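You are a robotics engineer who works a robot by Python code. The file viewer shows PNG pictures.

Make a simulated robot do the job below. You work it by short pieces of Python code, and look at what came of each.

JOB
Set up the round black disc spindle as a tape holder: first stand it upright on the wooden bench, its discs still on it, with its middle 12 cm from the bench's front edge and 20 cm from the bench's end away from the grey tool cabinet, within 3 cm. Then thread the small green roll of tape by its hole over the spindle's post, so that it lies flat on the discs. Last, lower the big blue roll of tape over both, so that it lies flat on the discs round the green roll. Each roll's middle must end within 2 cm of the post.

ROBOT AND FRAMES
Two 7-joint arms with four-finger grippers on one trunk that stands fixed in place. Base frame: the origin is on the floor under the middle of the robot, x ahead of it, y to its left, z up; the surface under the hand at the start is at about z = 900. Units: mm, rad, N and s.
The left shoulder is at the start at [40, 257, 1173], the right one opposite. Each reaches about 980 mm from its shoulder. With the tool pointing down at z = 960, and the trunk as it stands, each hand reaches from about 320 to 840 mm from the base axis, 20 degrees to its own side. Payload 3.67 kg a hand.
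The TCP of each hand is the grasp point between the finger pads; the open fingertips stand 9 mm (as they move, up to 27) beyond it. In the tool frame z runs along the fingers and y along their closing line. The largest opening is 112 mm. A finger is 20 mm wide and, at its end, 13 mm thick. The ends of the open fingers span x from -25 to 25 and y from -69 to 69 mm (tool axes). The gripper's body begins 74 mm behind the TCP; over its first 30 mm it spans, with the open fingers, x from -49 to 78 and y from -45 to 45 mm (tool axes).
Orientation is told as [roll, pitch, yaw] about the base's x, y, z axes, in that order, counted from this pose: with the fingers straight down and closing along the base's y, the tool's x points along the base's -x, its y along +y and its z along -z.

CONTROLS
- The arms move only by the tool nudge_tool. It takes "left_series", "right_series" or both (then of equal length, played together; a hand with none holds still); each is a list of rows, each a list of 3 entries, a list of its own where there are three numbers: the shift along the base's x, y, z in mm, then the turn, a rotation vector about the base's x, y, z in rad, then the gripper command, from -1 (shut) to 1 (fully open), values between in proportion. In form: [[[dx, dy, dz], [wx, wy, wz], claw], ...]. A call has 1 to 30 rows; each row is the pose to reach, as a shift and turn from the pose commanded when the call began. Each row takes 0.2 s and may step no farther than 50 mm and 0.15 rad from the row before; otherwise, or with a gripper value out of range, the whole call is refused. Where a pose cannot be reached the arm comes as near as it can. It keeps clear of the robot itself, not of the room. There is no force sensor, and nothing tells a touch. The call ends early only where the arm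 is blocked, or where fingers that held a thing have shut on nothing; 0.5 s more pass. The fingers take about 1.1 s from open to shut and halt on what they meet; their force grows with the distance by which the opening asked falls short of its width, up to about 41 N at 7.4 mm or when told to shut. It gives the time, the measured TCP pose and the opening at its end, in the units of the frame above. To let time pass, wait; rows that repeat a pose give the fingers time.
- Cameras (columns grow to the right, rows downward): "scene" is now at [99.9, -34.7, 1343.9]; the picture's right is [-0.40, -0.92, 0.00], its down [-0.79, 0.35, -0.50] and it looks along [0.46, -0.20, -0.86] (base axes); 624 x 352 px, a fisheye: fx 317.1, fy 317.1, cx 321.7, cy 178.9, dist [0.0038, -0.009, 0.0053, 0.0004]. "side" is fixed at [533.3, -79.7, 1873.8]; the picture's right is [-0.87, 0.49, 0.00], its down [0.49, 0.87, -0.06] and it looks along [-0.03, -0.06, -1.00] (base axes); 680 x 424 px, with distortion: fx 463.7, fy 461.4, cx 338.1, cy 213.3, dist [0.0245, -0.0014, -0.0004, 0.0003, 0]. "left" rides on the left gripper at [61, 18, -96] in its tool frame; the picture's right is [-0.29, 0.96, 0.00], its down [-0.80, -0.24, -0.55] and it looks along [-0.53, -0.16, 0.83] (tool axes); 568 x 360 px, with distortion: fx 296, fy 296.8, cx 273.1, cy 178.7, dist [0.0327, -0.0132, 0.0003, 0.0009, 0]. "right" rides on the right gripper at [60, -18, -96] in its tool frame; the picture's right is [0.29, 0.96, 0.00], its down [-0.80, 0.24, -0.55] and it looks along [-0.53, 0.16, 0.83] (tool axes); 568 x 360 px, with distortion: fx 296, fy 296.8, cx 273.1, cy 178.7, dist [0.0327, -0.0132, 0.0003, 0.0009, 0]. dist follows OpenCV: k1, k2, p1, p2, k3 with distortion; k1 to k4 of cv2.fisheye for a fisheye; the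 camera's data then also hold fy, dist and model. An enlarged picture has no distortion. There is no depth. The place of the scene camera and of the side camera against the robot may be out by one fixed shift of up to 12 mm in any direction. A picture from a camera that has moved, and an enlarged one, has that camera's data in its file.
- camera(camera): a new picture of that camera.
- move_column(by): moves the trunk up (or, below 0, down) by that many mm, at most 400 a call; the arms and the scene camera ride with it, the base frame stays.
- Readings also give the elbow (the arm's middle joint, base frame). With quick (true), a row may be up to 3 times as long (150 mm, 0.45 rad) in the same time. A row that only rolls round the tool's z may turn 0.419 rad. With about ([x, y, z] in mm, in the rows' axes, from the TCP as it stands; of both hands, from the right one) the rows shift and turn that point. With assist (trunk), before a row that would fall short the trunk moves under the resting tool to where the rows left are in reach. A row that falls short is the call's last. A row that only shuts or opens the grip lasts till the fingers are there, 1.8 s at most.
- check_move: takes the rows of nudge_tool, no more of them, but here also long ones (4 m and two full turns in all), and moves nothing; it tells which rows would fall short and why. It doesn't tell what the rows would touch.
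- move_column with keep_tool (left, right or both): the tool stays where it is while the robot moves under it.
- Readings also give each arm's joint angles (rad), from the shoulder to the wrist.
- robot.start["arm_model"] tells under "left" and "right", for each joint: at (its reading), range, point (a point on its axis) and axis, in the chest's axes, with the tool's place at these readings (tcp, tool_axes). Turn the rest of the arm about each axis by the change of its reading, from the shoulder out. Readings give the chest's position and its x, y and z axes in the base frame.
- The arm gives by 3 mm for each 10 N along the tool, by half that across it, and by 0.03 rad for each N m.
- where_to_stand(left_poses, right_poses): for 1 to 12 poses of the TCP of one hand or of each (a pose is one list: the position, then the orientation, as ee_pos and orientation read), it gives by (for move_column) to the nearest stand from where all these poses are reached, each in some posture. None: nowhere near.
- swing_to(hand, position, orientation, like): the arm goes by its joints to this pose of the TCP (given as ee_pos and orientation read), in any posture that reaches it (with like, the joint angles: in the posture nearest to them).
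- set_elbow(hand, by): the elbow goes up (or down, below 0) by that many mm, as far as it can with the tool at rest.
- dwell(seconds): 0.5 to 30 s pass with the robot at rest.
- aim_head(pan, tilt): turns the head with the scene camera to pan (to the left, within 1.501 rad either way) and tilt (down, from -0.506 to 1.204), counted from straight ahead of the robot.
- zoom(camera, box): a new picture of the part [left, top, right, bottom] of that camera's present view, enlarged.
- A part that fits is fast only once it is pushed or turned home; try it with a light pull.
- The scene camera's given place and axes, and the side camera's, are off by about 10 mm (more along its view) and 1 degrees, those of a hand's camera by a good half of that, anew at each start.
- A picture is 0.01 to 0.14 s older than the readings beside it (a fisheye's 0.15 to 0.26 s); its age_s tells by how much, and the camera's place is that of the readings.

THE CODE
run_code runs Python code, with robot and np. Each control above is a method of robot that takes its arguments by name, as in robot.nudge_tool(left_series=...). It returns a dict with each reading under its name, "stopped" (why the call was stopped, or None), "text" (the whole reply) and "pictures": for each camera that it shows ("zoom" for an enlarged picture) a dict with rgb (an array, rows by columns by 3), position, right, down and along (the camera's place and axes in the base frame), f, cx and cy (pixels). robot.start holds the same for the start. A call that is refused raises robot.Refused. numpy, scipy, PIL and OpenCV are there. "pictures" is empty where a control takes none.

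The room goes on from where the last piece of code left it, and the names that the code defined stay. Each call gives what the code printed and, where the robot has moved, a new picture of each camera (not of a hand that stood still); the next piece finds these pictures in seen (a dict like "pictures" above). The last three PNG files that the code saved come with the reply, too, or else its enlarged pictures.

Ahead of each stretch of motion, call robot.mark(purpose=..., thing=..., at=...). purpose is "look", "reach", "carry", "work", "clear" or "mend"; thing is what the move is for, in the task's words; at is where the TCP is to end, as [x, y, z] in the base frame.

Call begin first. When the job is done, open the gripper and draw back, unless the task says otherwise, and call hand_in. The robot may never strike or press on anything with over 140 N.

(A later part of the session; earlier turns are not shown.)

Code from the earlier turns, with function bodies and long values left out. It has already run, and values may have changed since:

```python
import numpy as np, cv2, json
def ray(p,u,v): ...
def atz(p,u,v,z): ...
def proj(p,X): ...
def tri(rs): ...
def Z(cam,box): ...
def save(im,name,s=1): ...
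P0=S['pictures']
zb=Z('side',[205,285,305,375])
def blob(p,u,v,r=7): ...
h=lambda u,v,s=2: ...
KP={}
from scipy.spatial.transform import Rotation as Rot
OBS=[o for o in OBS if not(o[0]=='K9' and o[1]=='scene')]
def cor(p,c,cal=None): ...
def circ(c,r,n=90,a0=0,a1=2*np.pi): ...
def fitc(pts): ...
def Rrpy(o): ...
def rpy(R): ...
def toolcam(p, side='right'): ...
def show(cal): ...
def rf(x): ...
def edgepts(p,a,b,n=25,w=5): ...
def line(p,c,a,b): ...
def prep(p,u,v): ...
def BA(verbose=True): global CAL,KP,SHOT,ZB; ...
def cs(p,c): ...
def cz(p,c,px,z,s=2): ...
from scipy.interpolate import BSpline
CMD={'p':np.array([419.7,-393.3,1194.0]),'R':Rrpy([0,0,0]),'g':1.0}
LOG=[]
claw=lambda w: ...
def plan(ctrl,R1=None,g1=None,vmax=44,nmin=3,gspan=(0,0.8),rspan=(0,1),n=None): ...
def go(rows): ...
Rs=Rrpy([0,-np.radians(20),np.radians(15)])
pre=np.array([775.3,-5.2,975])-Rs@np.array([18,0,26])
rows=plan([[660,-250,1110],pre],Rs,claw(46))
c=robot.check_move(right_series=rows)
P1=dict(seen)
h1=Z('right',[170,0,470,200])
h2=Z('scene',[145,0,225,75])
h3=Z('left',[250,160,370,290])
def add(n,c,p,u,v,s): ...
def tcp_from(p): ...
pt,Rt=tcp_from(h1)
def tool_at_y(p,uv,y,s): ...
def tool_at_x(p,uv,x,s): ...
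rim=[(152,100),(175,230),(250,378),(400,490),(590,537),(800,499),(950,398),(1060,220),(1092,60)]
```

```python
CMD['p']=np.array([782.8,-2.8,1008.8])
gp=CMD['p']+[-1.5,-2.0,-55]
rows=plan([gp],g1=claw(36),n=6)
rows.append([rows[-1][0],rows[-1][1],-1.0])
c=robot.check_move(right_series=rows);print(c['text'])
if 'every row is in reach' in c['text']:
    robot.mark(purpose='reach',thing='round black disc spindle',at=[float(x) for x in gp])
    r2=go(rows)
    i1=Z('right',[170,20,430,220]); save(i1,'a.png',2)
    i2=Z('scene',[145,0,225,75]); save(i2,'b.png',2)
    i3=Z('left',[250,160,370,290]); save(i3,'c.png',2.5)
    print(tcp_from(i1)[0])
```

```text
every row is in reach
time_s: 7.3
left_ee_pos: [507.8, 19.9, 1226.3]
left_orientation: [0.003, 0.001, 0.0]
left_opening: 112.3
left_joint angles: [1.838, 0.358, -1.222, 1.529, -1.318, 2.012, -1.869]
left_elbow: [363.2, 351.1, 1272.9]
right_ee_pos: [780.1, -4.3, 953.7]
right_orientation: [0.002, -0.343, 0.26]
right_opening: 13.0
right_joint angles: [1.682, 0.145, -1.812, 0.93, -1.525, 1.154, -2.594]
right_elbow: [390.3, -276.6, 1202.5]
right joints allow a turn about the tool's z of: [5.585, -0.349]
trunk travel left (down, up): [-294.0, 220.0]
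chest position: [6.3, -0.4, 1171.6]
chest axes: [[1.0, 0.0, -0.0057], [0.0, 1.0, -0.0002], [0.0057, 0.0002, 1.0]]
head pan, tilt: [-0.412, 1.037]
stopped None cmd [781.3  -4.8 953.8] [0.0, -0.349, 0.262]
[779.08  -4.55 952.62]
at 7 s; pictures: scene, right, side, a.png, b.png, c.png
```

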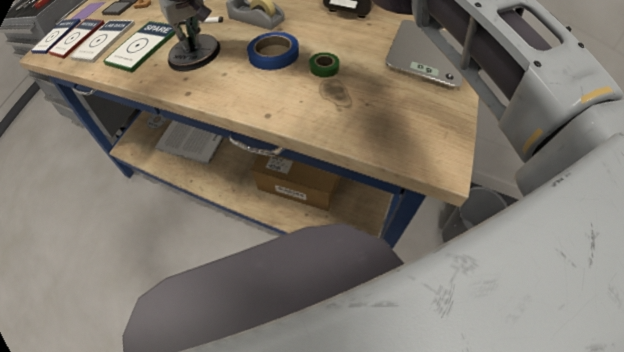

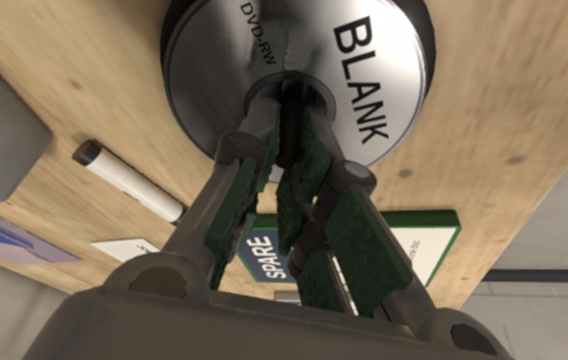

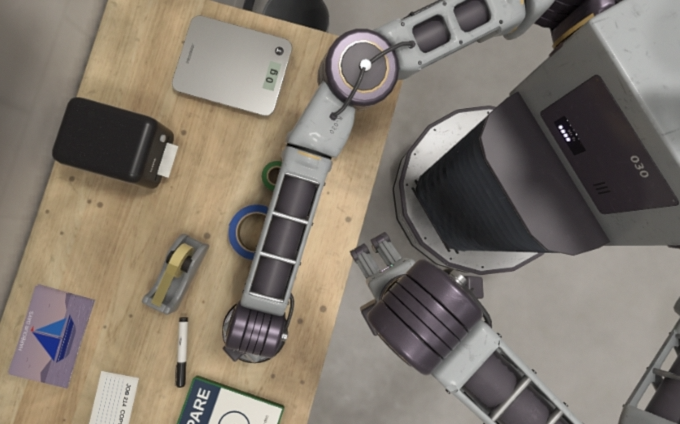

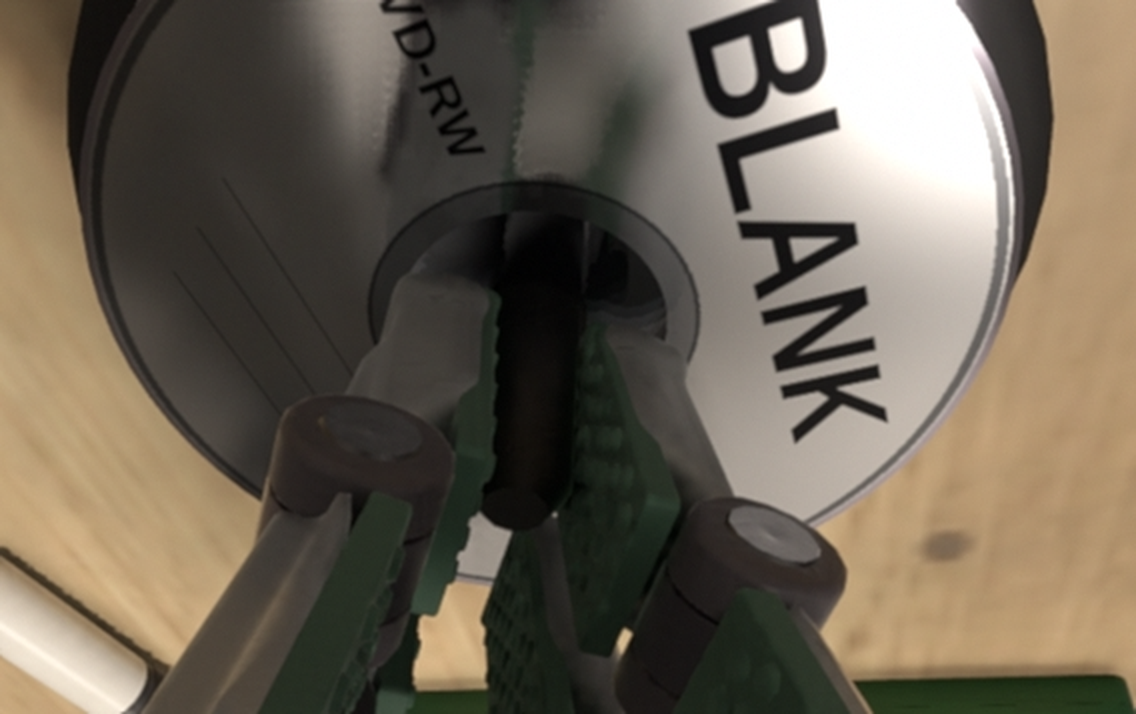

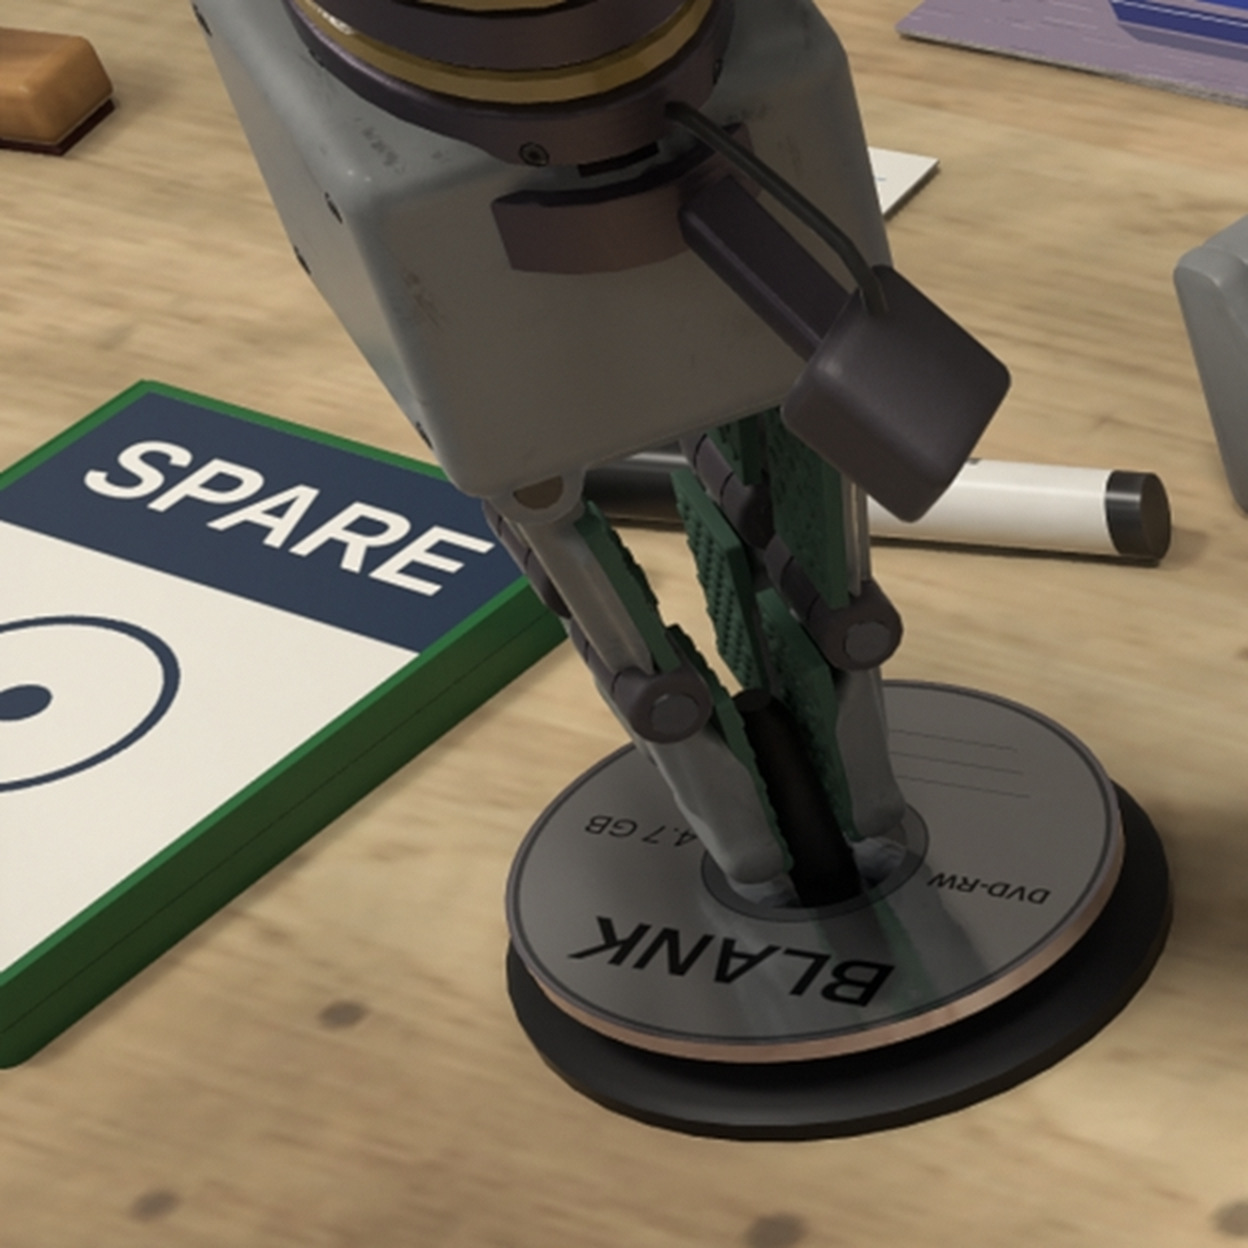

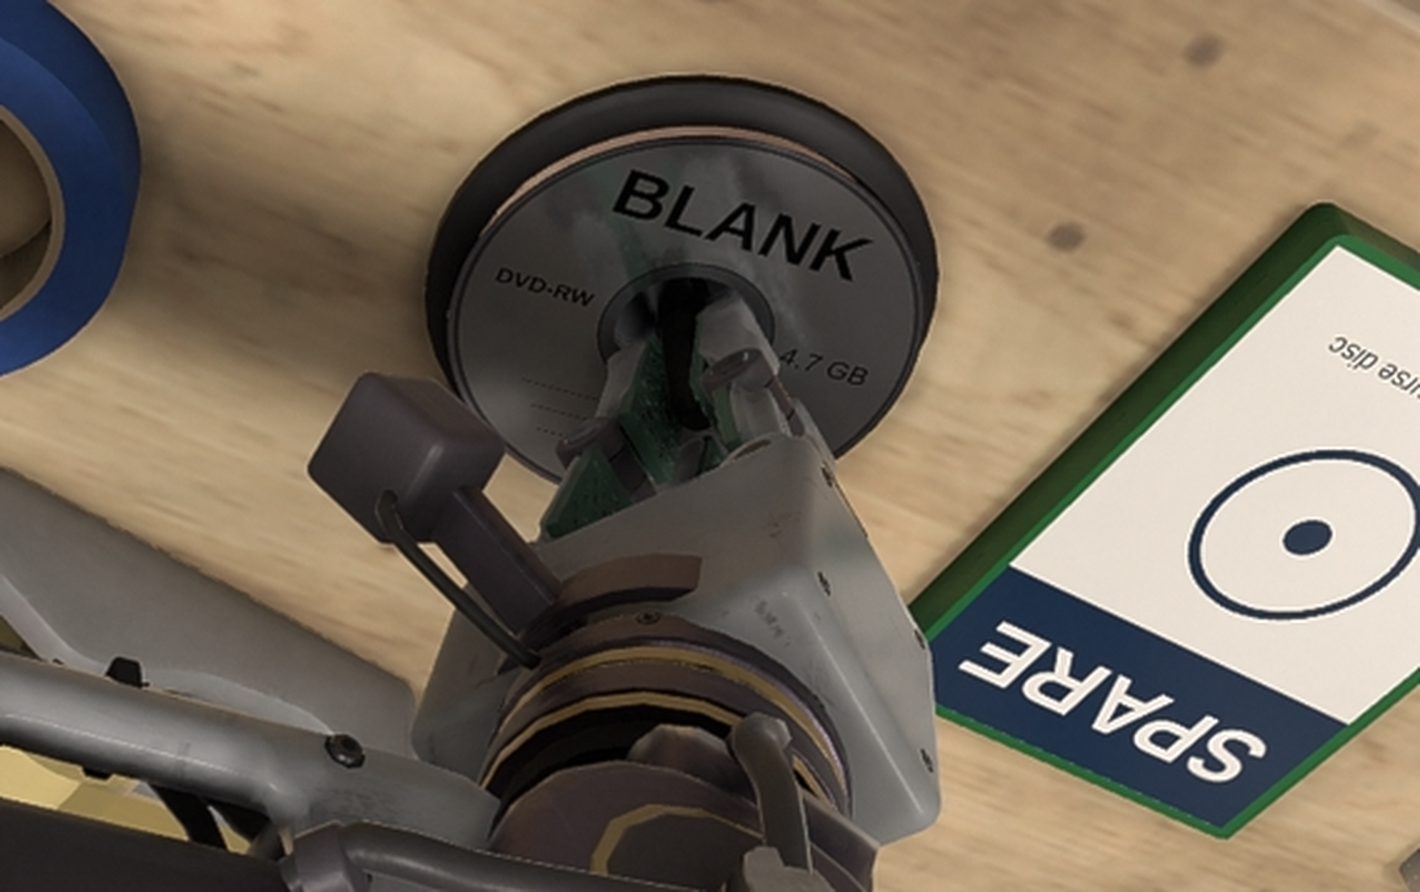

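```python
GP=dict(CMD)
Lf=line(P0['side'],'side',(406,68),(361,235));ef=Lf[1];ed=np.array([ef[1],-ef[0]])
TGT=KP['C'][:2]+200*ef+120*ed;print('target',TGT)
off=np.array([773.5,-6.5,0])-GP['p']*[1,1,0]
Rz=Rot.from_euler('z',-10,degrees=True).as_matrix()
place=np.r_[TGT,GP['p'][2]]-Rz@off
d=(place-GP['p']);d/=np.linalg.norm(d)
up=np.array([0,0,1.])
rows=plan([GP['p']+up*55,GP['p']+up*58+d*100,place+up*58-d*100,place+up*55,place+up*10],Rz@GP['R'],n=24)
c=robot.check_move(right_series=rows);print(place,c['text'])
for r in rows:
    q=GP['p']+r[0]+off;print(np.round(q-[0,0,GP['p'][2]],0),round(np.hypot(q[0]-674,q[1]+177)-123),round(np.hypot(q[0]-583,q[1]+259)-98),end=' | ')
if 'every row is in reach' in c['text']:
    robot.mark(purpose='carry',thing='round black disc spindle',at=[float(x) for x in place])
    r3=go(rows)
    j1=Z('right',[170,20,430,220]); save(j1,'a.png',2)
    j2=Z('scene',[320,70,440,170]); save(j2,'b.png',2)
    print(tcp_from(j1)[0])
```

```text
side [ 365.23 -201.04] 45.18177797757925 sd 0.34233462427419753 corner off 0.36997654425437915
target [ 440.53 -294.99]
[ 448.5  -294.67  953.8 ] every row is in reach
[773.  -7.   3.] 74 218 | [773.  -7.  10.] 74 218 | [772.  -8.  22.] 72 216 | [767. -12.  36.] 67 210 | [757. -21.  49.] 54 197 | [741. -35.  56.] 34 176 | [722. -51.  57.] 12 152 | [702. -69.  57.] -11 126 | [680. -88.  58.] -34 99 | [ 657. -108.   58.] -52 71 | [ 634. -128.   58.] -60 42 | [ 610. -149.   58.] -53 16 | [ 586. -169.   58.] -35 -8 | [ 563. -190.   58.] -11 -26 | [ 540. -210.   58.] 15 -33 | [ 518. -229.   57.] 41 -27 | [ 498. -246.   57.] 66 -12 | [ 479. -263.   57.] 90 6 | [ 463. -277.   53.] 111 24 | [ 450. -288.   44.] 127 38 | [ 443. -294.   31.] 135 46 | [ 441. -296.   20.] 138 49 | [ 441. -296.   13.] 139 49 | [ 441. -296.   10.]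 139 49 | time_s: 13.0
left_ee_pos: [507.7, 17.1, 1226.5]
left_orientation: [0.003, 0.001, 0.0]
left_opening: 112.3
left_joint angles: [1.838, 0.358, -1.222, 1.524, -1.321, 2.012, -1.876]
left_elbow: [363.2, 351.1, 1272.9]
right_ee_pos: [447.7, -294.2, 964.6]
right_orientation: [0.004, -0.349, 0.086]
right_opening: 13.0
right_joint angles: [1.967, 1.466, -1.967, 2.416, -1.817, 1.311, -2.248]
right_elbow: [105.8, -604.7, 1186.7]
right joints allow a turn about the tool's z of: [5.236, -0.698]
trunk travel left (down, up): [-294.0, 220.0]
chest position: [5.1, -2.3, 1171.2]
chest axes: [[1.0, 0.0, -0.0041], [0.0, 1.0, 0.0015], [0.0041, -0.0015, 1.0]]
head pan, tilt: [-0.412, 1.037]
stopped None cmd [ 448.5  -294.67  963.8 ] [-0.0, -0.349, 0.087]
[ 448.86 -294.63  964.43]
at 13 s; pictures: scene, right, side, a.png, b.png
```

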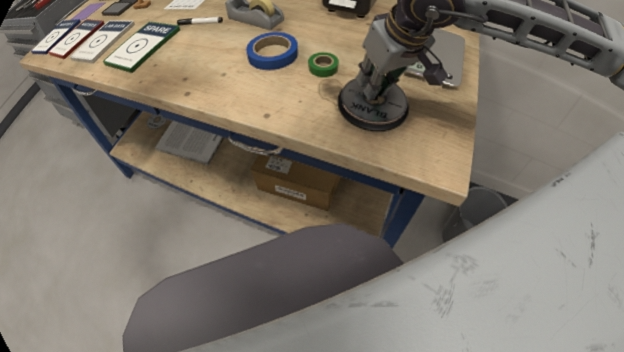

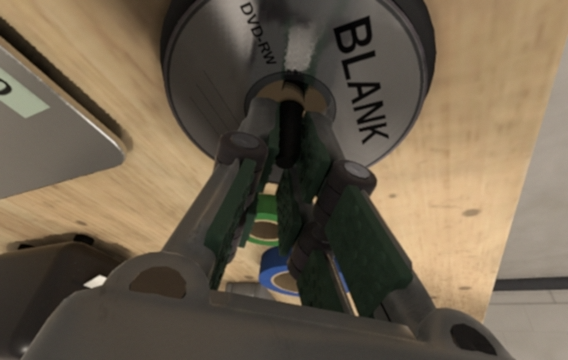

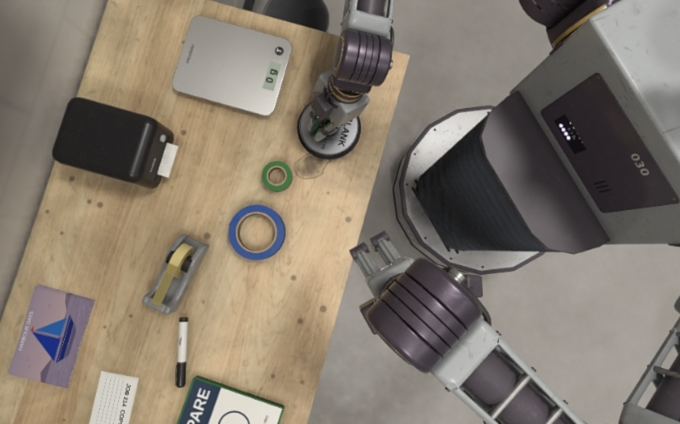

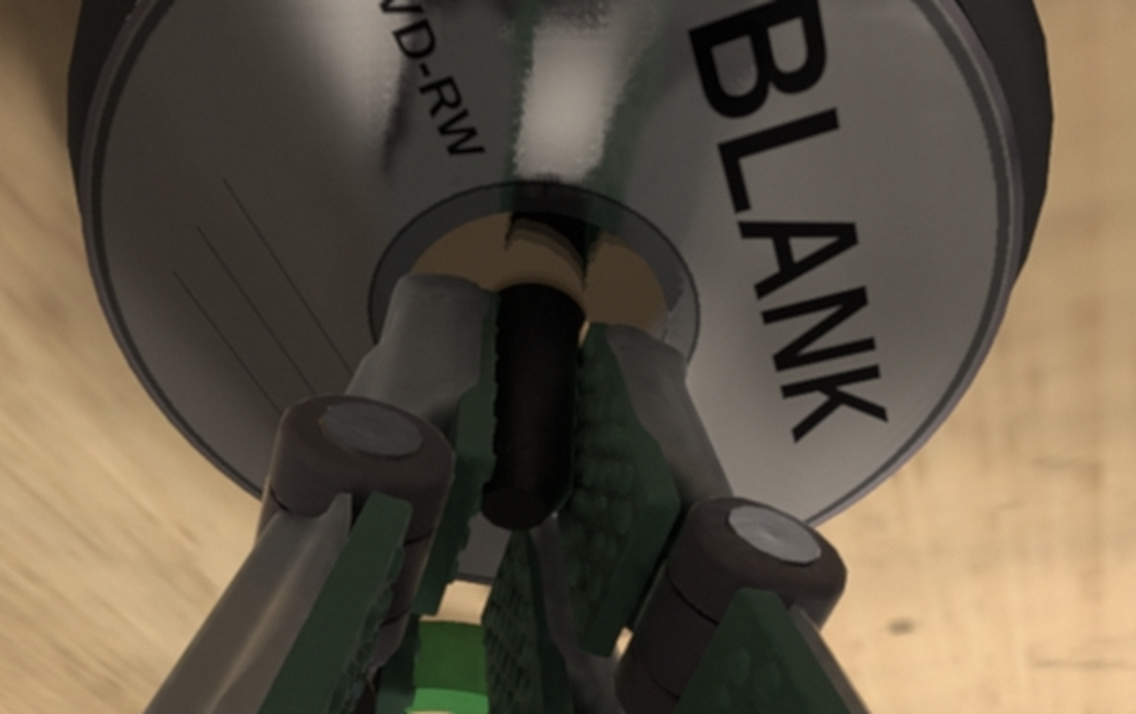

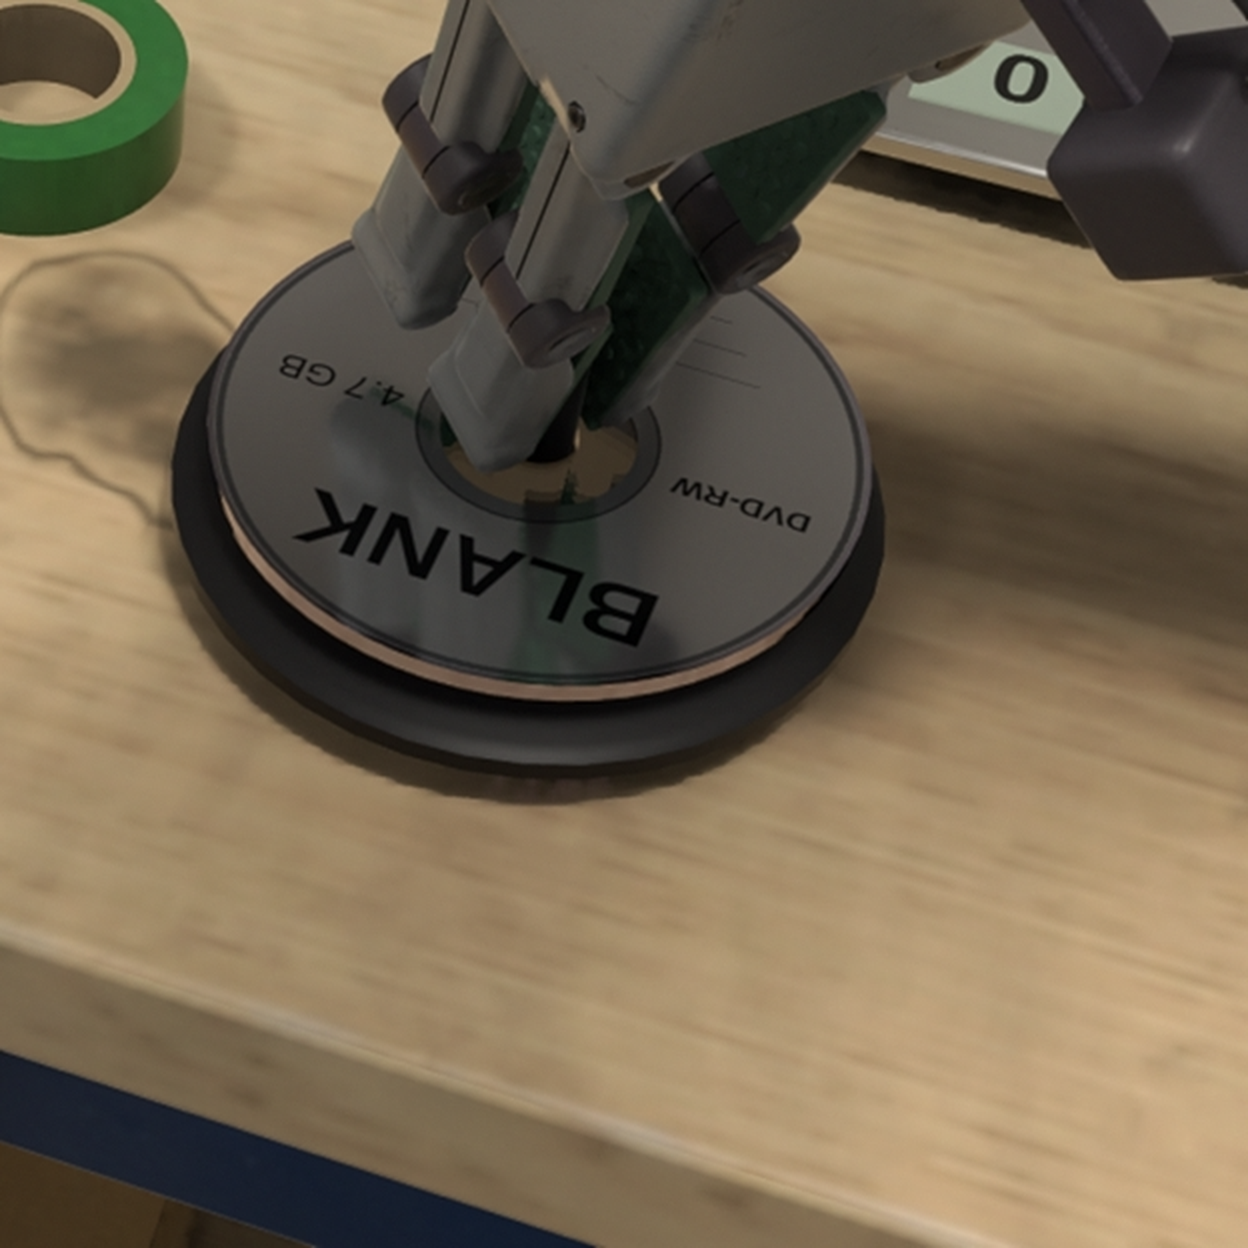

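```python
dn=CMD['p']+[0,0,-11.5]
robot.mark(purpose='carry',thing='round black disc spindle',at=[float(x) for x in dn])
rows=plan([dn],n=4);rows.append([rows[-1][0],rows[-1][1],claw(42)])
r4=go(rows)
Rg=Rrpy([0,0,np.radians(5)])
pg=np.array([583,-259,958.])
a=CMD['p']
rows=plan([a+[0,0,52],a*0.5+pg*0.5+[0,0,48],pg+[0,0,28],pg],Rg,claw(84),n=12,rspan=(0.2,0.9),gspan=(0.1,0.8))
c=robot.check_move(right_series=rows);print(c['text'])
if 'every row is in reach' in c['text'] and r4['stopped'] is None and r4['right_opening']>35:
    robot.mark(purpose='reach',thing='small green roll of tape',at=[583,-259,927])
    r5=go(rows)
    k1=Z('right',[170,20,430,220]); save(k1,'a.png',2)
    k2=Z('scene',[295,25,425,145]); save(k2,'b.png',2)
    k3=Z('side',[280,40,420,190]); save(k3,'c.png',2)
    print(tcp_from(k1)[0])
```

```text
time_s: 14.5
left_ee_pos: [507.6, 17.1, 1226.5]
left_orientation: [0.003, 0.001, 0.0]
left_opening: 112.3
left_joint angles: [1.838, 0.358, -1.222, 1.524, -1.321, 2.012, -1.876]
left_elbow: [363.2, 351.1, 1272.9]
right_ee_pos: [448.1, -293.7, 953.1]
right_orientation: [0.006, -0.347, 0.083]
right_opening: 41.7
right_joint angles: [1.944, 1.468, -1.977, 2.416, -1.845, 1.29, -2.243]
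right_elbow: [105.5, -601.8, 1184.0]
right joints allow a turn about the tool's z of: [5.236, -0.698]
trunk travel left (down, up): [-294.0, 220.0]
chest position: [5.0, -2.3, 1171.2]
chest axes: [[1.0, 0.0, -0.004], [0.0, 1.0, 0.0014], [0.004, -0.0014, 1.0]]
head pan, tilt: [-0.412, 1.037]
stopped None cmd [ 448.5  -294.67  952.3 ] [-0.0, -0.349, 0.087]
every row is in reach
time_s: 17.2
left_ee_pos: [507.5, 17.0, 1226.6]
left_orientation: [0.003, 0.001, 0.0]
left_opening: 112.3
left_joint angles: [1.838, 0.358, -1.222, 1.527, -1.319, 2.012, -1.871]
left_elbow: [364.1, 354.3, 1274.7]
right_ee_pos: [581.3, -257.7, 959.7]
right_orientation: [0.004, 0.001, 0.084]
right_opening: 83.8
right_joint angles: [1.902, 0.901, -1.96, 1.735, -1.389, 1.412, -2.445]
right_elbow: [272.8, -512.7, 1240.2]
right joints allow a turn about the tool's z of: [5.585, -0.524]
trunk travel left (down, up): [-294.0, 220.0]
chest position: [5.9, -2.3, 1172.1]
chest axes: [[1.0, 0.0, -0.005], [0.0, 1.0, 0.0011], [0.005, -0.0011, 1.0]]
head pan, tilt: [-0.412, 1.037]
stopped None cmd [ 583. -259.  958.] [0.0, 0.0, 0.087]
[ 582.45 -258.36  958.67]
at 17 s; pictures: scene, right, side, a.png, b.png, c.png
```

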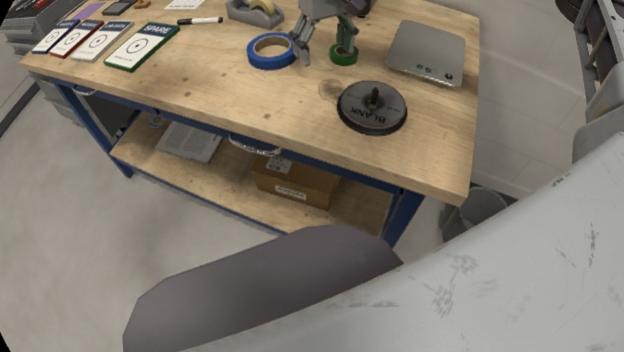

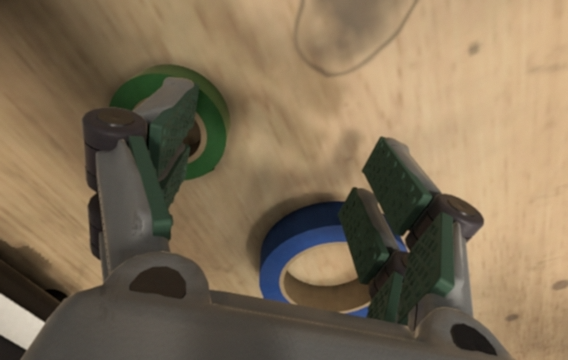

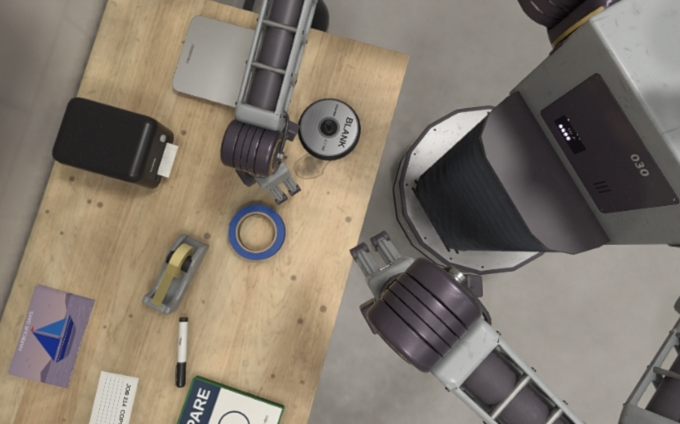

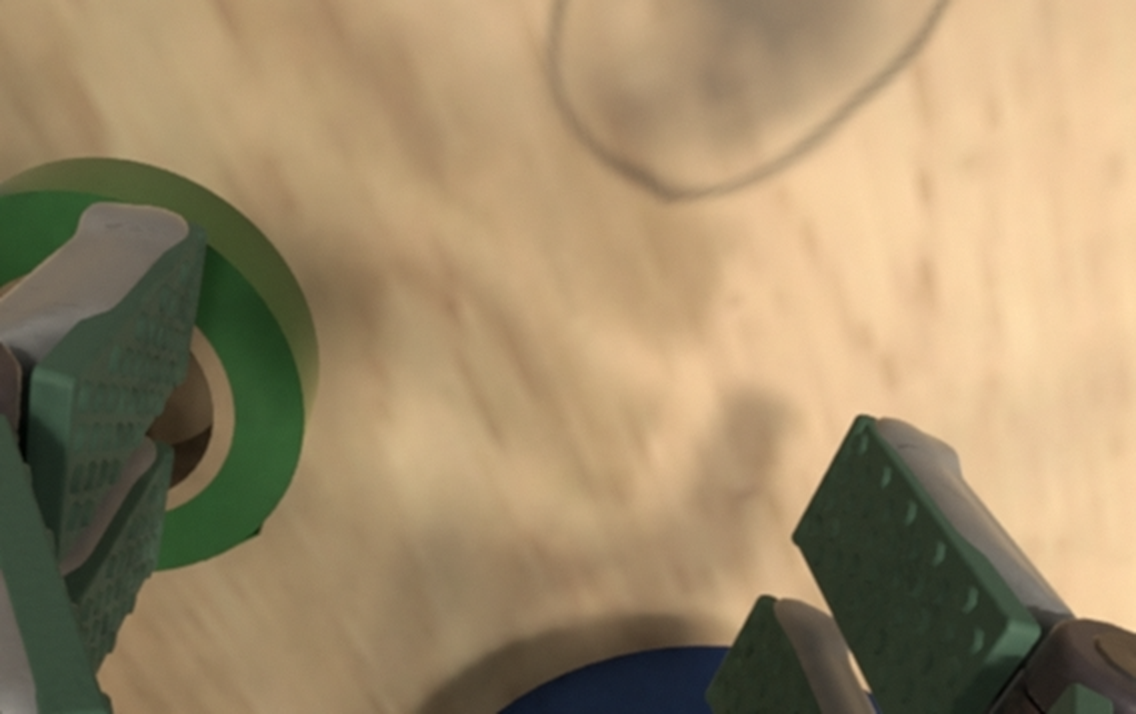

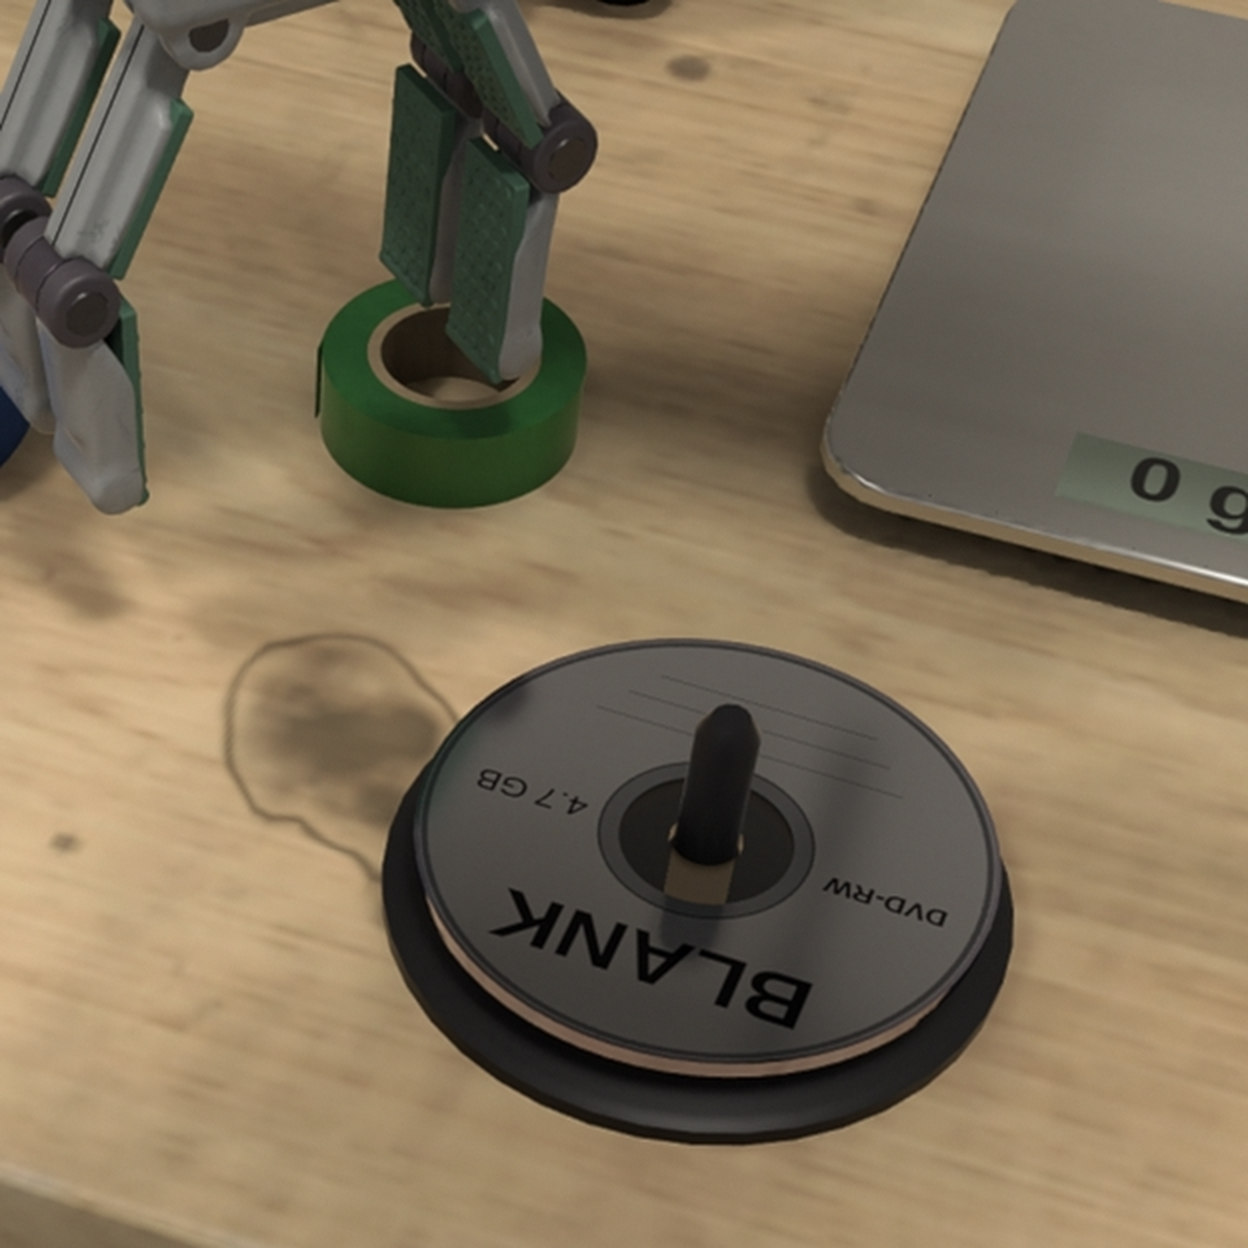

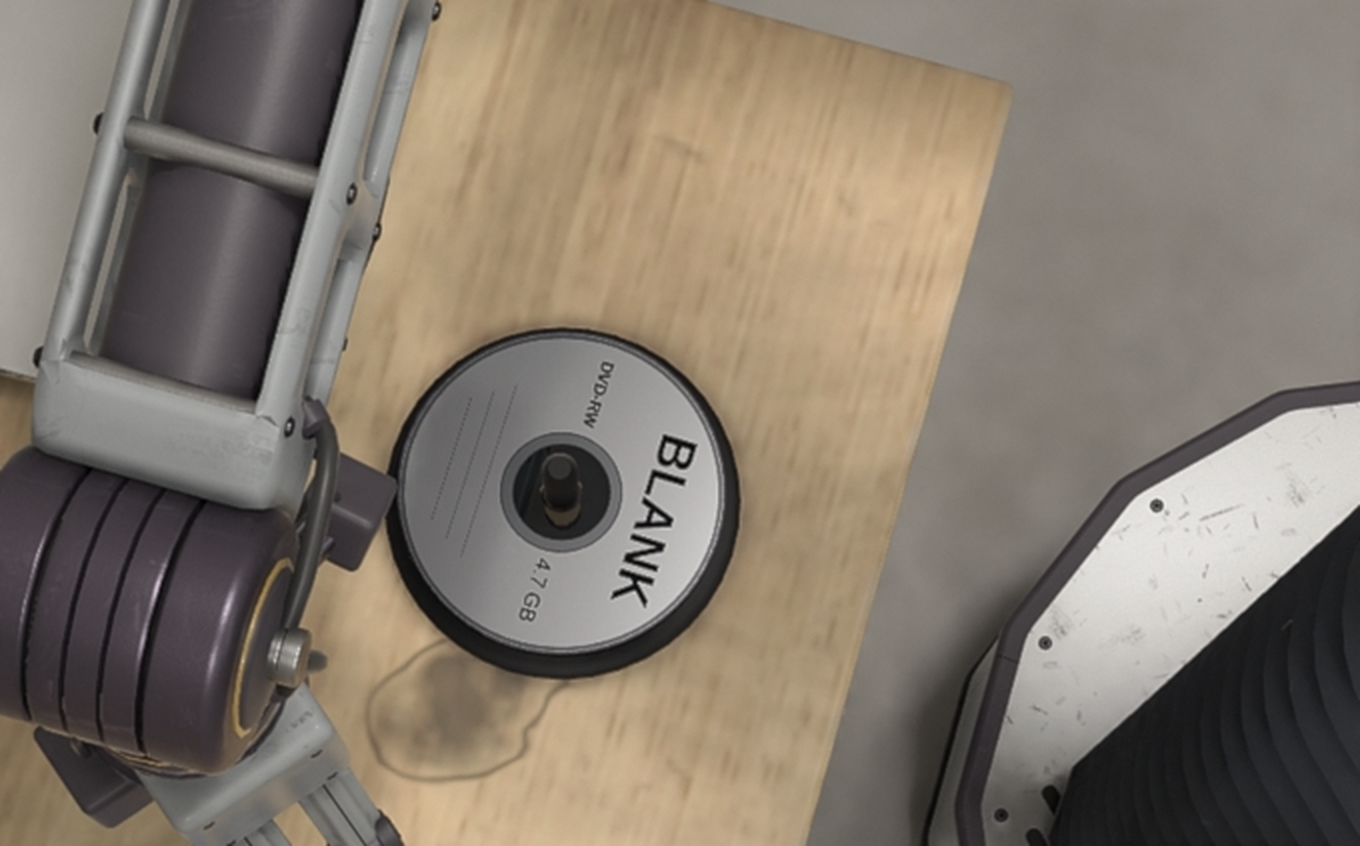

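```python
P5=dict(seen)
print('lowest planned TCP z',min(952.3+r[0][2] for r in rows[2:]))
add('K2','scene',k2,65,843,2);add('K10','scene',k2,689,68,2)
OBS.append(('K2','right',P5['right'],*blob(P5['right'],474,48,8)))
add('hub2','scene',k2,707,839,2);add('hub2','side',k3,561,492,2)
add('tip2','scene',k2,731,717,2);add('tip2','side',k3,559,466,2)
BA()
go2=[(321,358),(587,355),(454,437),(380,286),(360,414),(550,412),(560,308)]
gb2=[(455,506),(321,425),(577,428),(370,487),(540,482)]
print('green',cz(k2,'scene',go2,ZB+19),cz(k2,'scene',gb2,ZB))
print('green hand',cz(k1,'right',[(50,190),(215,248),(280,330),(303,430),(270,520),(165,571)],ZB+19),cz(k1,'right',[(0,182),(95,157),(200,186),(280,258),(318,360)],ZB))
for uv,x in(((860,416),24.7),((793,538),5.2),((762,596),-5),((207,232),24.7)):print(tool_at_x(k1,uv,x,2))
rel=KP['hub2'][:2]-KP['C'][:2];print('from end',rel@ef,'from front',rel@ed)
m1=Z('scene',[235,15,375,95]); save(m1,'a.png',2)
m2=Z('left',[0,60,240,240]); save(m2,'b.png',2.5)
m3=Z('right',[90,40,430,330]); save(m3,'c.png',2.5)
```

```text
lowest planned TCP z 958.0
scene [11.15  4.6  25.39] [ 0.86 -0.09 -0.39]
side [-10.37  11.21  16.89] [ 0.3   0.31 -0.08]
left [-3.43 -2.13  0.95] [ 0.47 -0.29  0.41]
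right [ -2.08  -2.92 -13.27] [-0.35 -0.19  0.19]
  shot left [ 447.    36.9 1325.2] [ 0.01 -0.21  0.6 ] [ 0.02 -0.04  0.  ]
  shot left [ 447.8   36.  1324.1] [-0.37 -0.04  0.05] [0.02 0.01 0.04]
  shot right [ 360.6 -411.9 1289. ] [-0.14 -0.11 -0.76] [-0.01 -0.02 -0.01]
  shot right [ 524.2 -281.7 1054.6] [-0.04  0.37  0.18] [-0.02 -0.01  0.01]
  shot right [ 701.4  -43.9 1078.5] [ 0.58  0.4  -0.03] [-0.03  0.04  0.04]
  shot scene [  99.9  -34.7 1343.9] [0.   0.05 0.29] [ 0.01  0.   -0.02]
  shot scene [ 101.   -34.  1344.2] [ 0.11 -0.12 -0.12] [ 0.02  0.   -0.  ]
  shot scene [ 101.9  -32.2 1343.7] [ 0.02  0.12 -0.05] [-0.01 -0.01  0.01]
  shot side [ 533.3  -79.7 1873.8] [-0.13  0.14  0.08] [ 0.01  0.01 -0.  ]
bench z 898.8621685858085 1.3891419482266885
C [ 214.09 -352.29  898.98] [1.31 1.53 1.78]
K4 [ 454.   -290.3   898.87] [0.9  0.98 1.41]
K6 [655.24 -60.51 898.85] [1.03 0.87 1.42]
f1 [776.6  -28.57 974.8 ] [1.74 0.9  1.72]
f2 [764.49  17.98 974.24] [1.49 1.12 1.47]
hub [773.67  -6.82 915.92] [1.36 0.97 1.61]
hub2 [ 440.79 -295.59  916.13] [0.98 1.1  1.75]
s1 [796.55 153.76 913.64] [1.65 1.59 1.67]
s2 [915.39  18.41 915.37] [4.61 1.44 2.93]
tip [773.66  -6.92 948.75] [1.34 0.94 1.41]
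tip2 [ 440.77 -296.    948.67] [0.97 1.1  1.68]
rms 0.26226668159137534 []
green (array([ 601.11, -314.34]), 30.79, 0.52) (array([ 601.76, -314.72]), 30.73, 0.19)
green hand (array([ 601.06, -314.23]), 31.06, 0.23) (array([ 601.34, -314.38]), 31.02, 0.06)
[24.7  42.03 19.34]
[ 5.2  42.13 19.57]
[-5.   42.18 19.45]
[ 24.7  -41.94  18.55]
from end 200.01230352022853 from front 120.84729353019183
at 17 s; pictures: a.png, b.png, c.png
```

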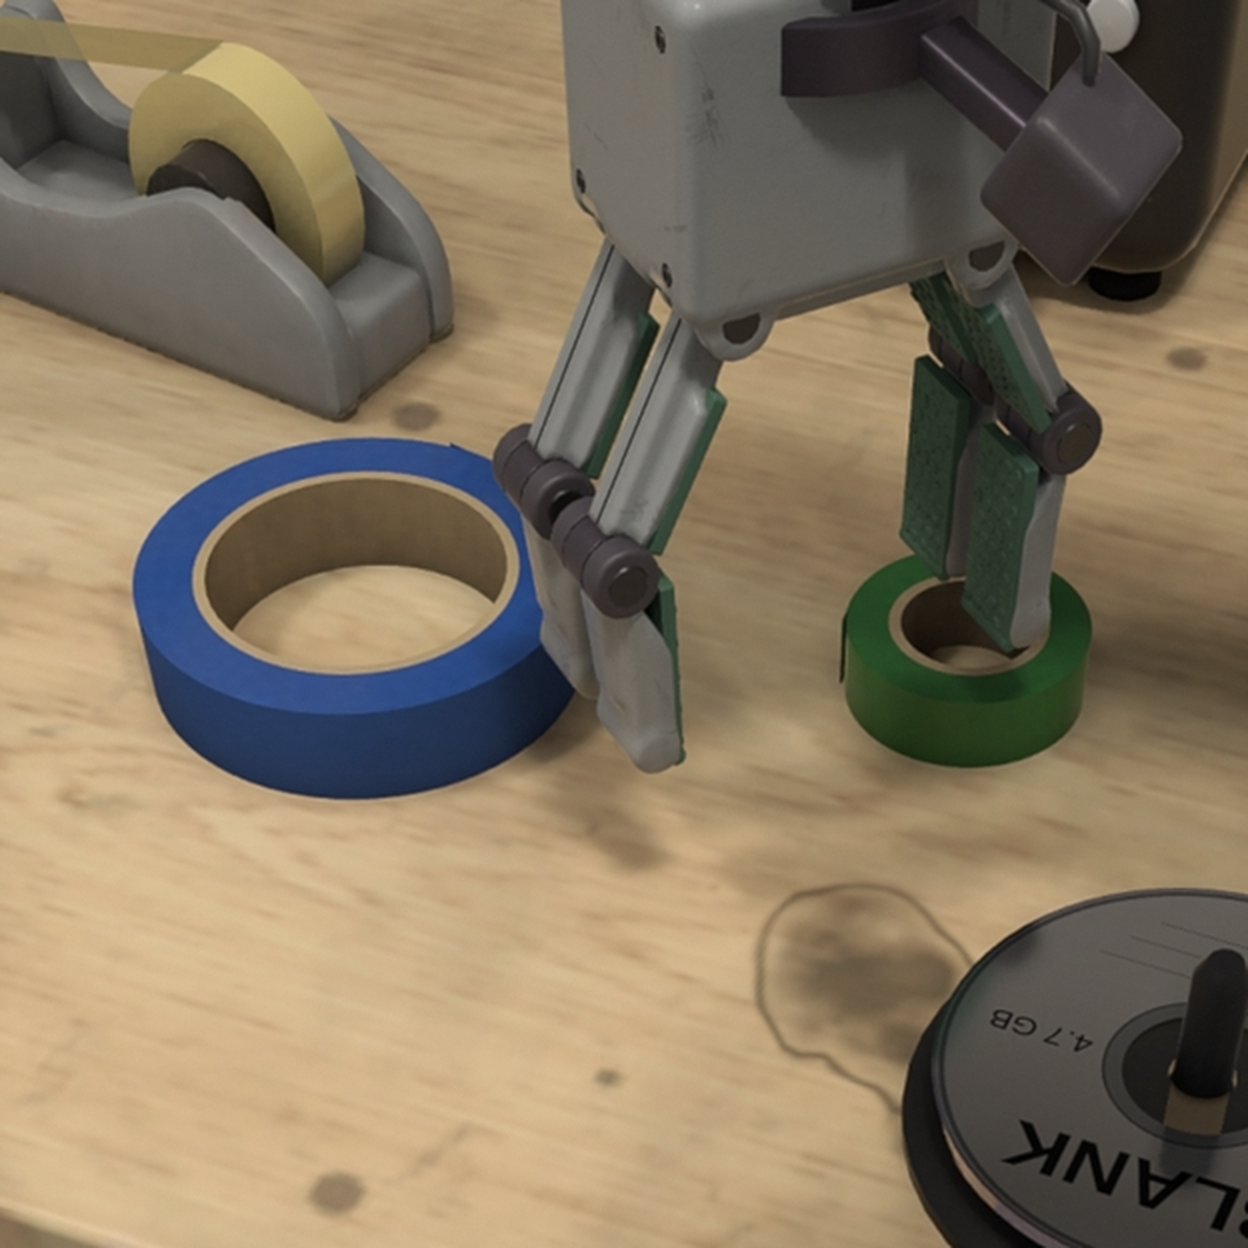

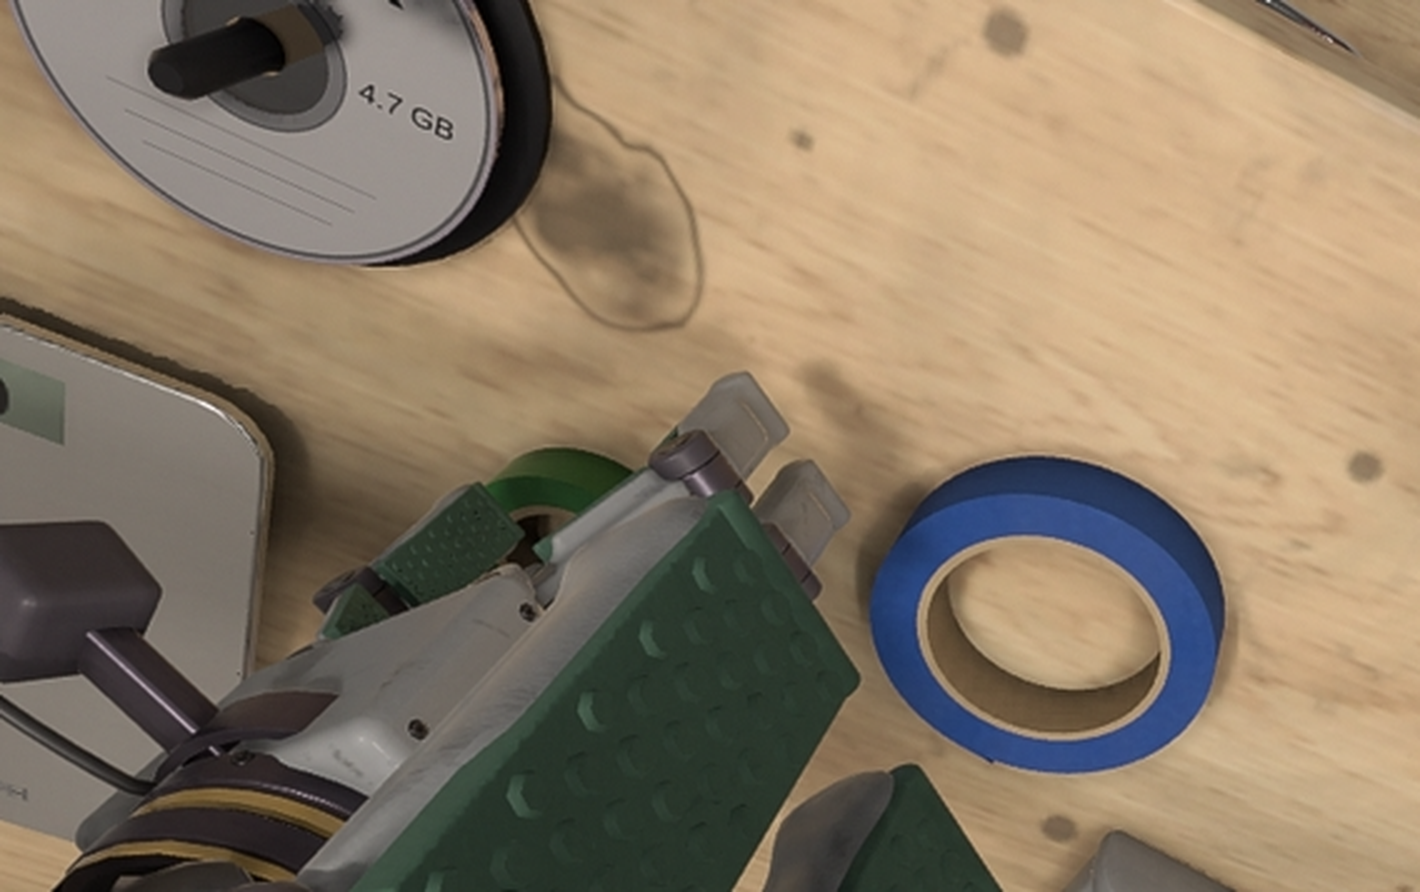

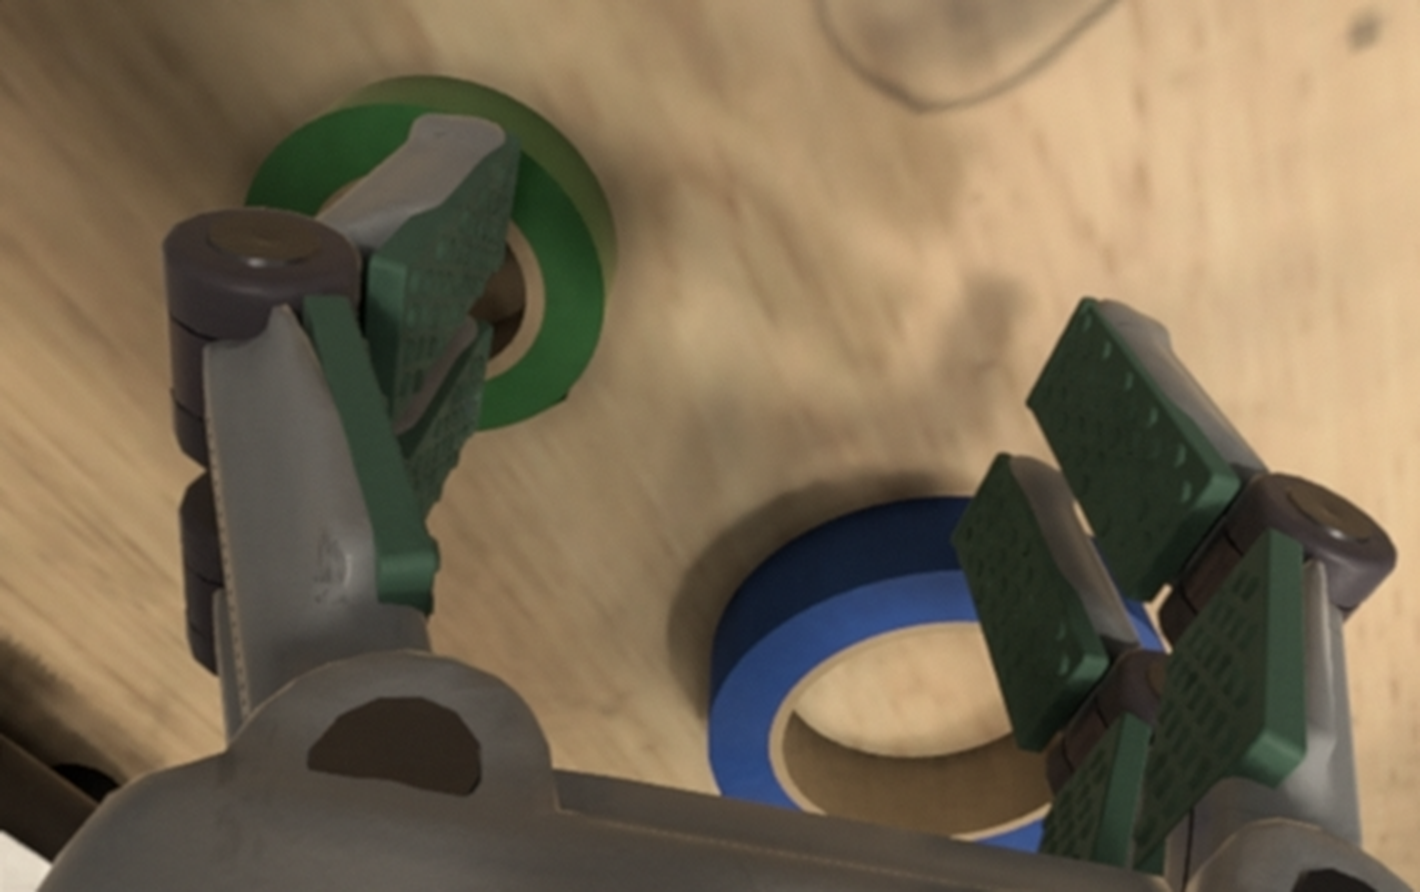

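```python
add('tip2','left',m2,166,74,2.5);add('K1','left',m2,1006,31,2.5);add('K2','left',m2,802,139,2.5);add('K6','left',m2,1365,467,2.5);add('K5','left',m2,1059,829,2.5)
add('K1','scene',m1,335,1192,2);add('K5','scene',m1,416,416,2)
BA(False);print(ZB,KP['tip2'],KP['hub2'])
sc=np.array([atz(cs(k2,'scene'),*h(u,v),ZB+18) for u,v in((860,480),(825,445),(900,265),(1005,20))]);print('scale edge',sc)
G=np.array([601.2,-314.4])
for x in(-25,25):print('finger back',G+(Rg@np.array([x,-42-15,0]))[:2])
pg=np.r_[G+[0.7,-0.7],948.]
a=CMD['p']
rows=plan([np.r_[pg[:2],958.],pg],n=6)
robot.mark(purpose='reach',thing='small green roll of tape',at=[602,-315,927])
r6=go(rows)
n1=Z('right',[150,30,430,240]); save(n1,'a.png',2)
print(tcp_from(n1)[0])
```

```text
898.7406816834317 [ 440.39 -295.83  948.25] [ 440.56 -295.51  915.71]
scale edge [[ 525.05 -380.09  916.74]
 [ 538.8  -378.82  916.74]
 [ 590.19 -428.6   916.74]
 [ 669.85 -506.75  916.74]]
finger back [ 631.07 -369.  ]
finger back [ 581.26 -373.36]
time_s: 18.7
left_ee_pos: [507.7, 17.2, 1226.5]
left_orientation: [0.003, 0.001, 0.0]
left_opening: 112.3
left_joint angles: [1.838, 0.36, -1.222, 1.527, -1.319, 2.012, -1.873]
left_elbow: [363.6, 349.2, 1271.4]
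right_ee_pos: [600.4, -314.3, 947.5]
right_orientation: [0.005, -0.001, 0.084]
right_opening: 83.8
right_joint angles: [1.89, 0.953, -1.984, 1.651, -1.398, 1.405, -2.581]
right_elbow: [258.2, -524.8, 1233.4]
right joints allow a turn about the tool's z of: [5.585, -0.349]
trunk travel left (down, up): [-294.0, 220.0]
chest position: [6.0, -2.5, 1171.9]
chest axes: [[1.0, 0.0, -0.005], [0.0, 1.0, 0.0013], [0.005, -0.0013, 1.0]]
head pan, tilt: [-0.412, 1.037]
stopped None cmd [ 601.9 -315.1  948. ] [0.0, 0.0, 0.087]
[ 600.88 -314.63  947.35]
at 19 s; pictures: scene, right, side, a.png
```

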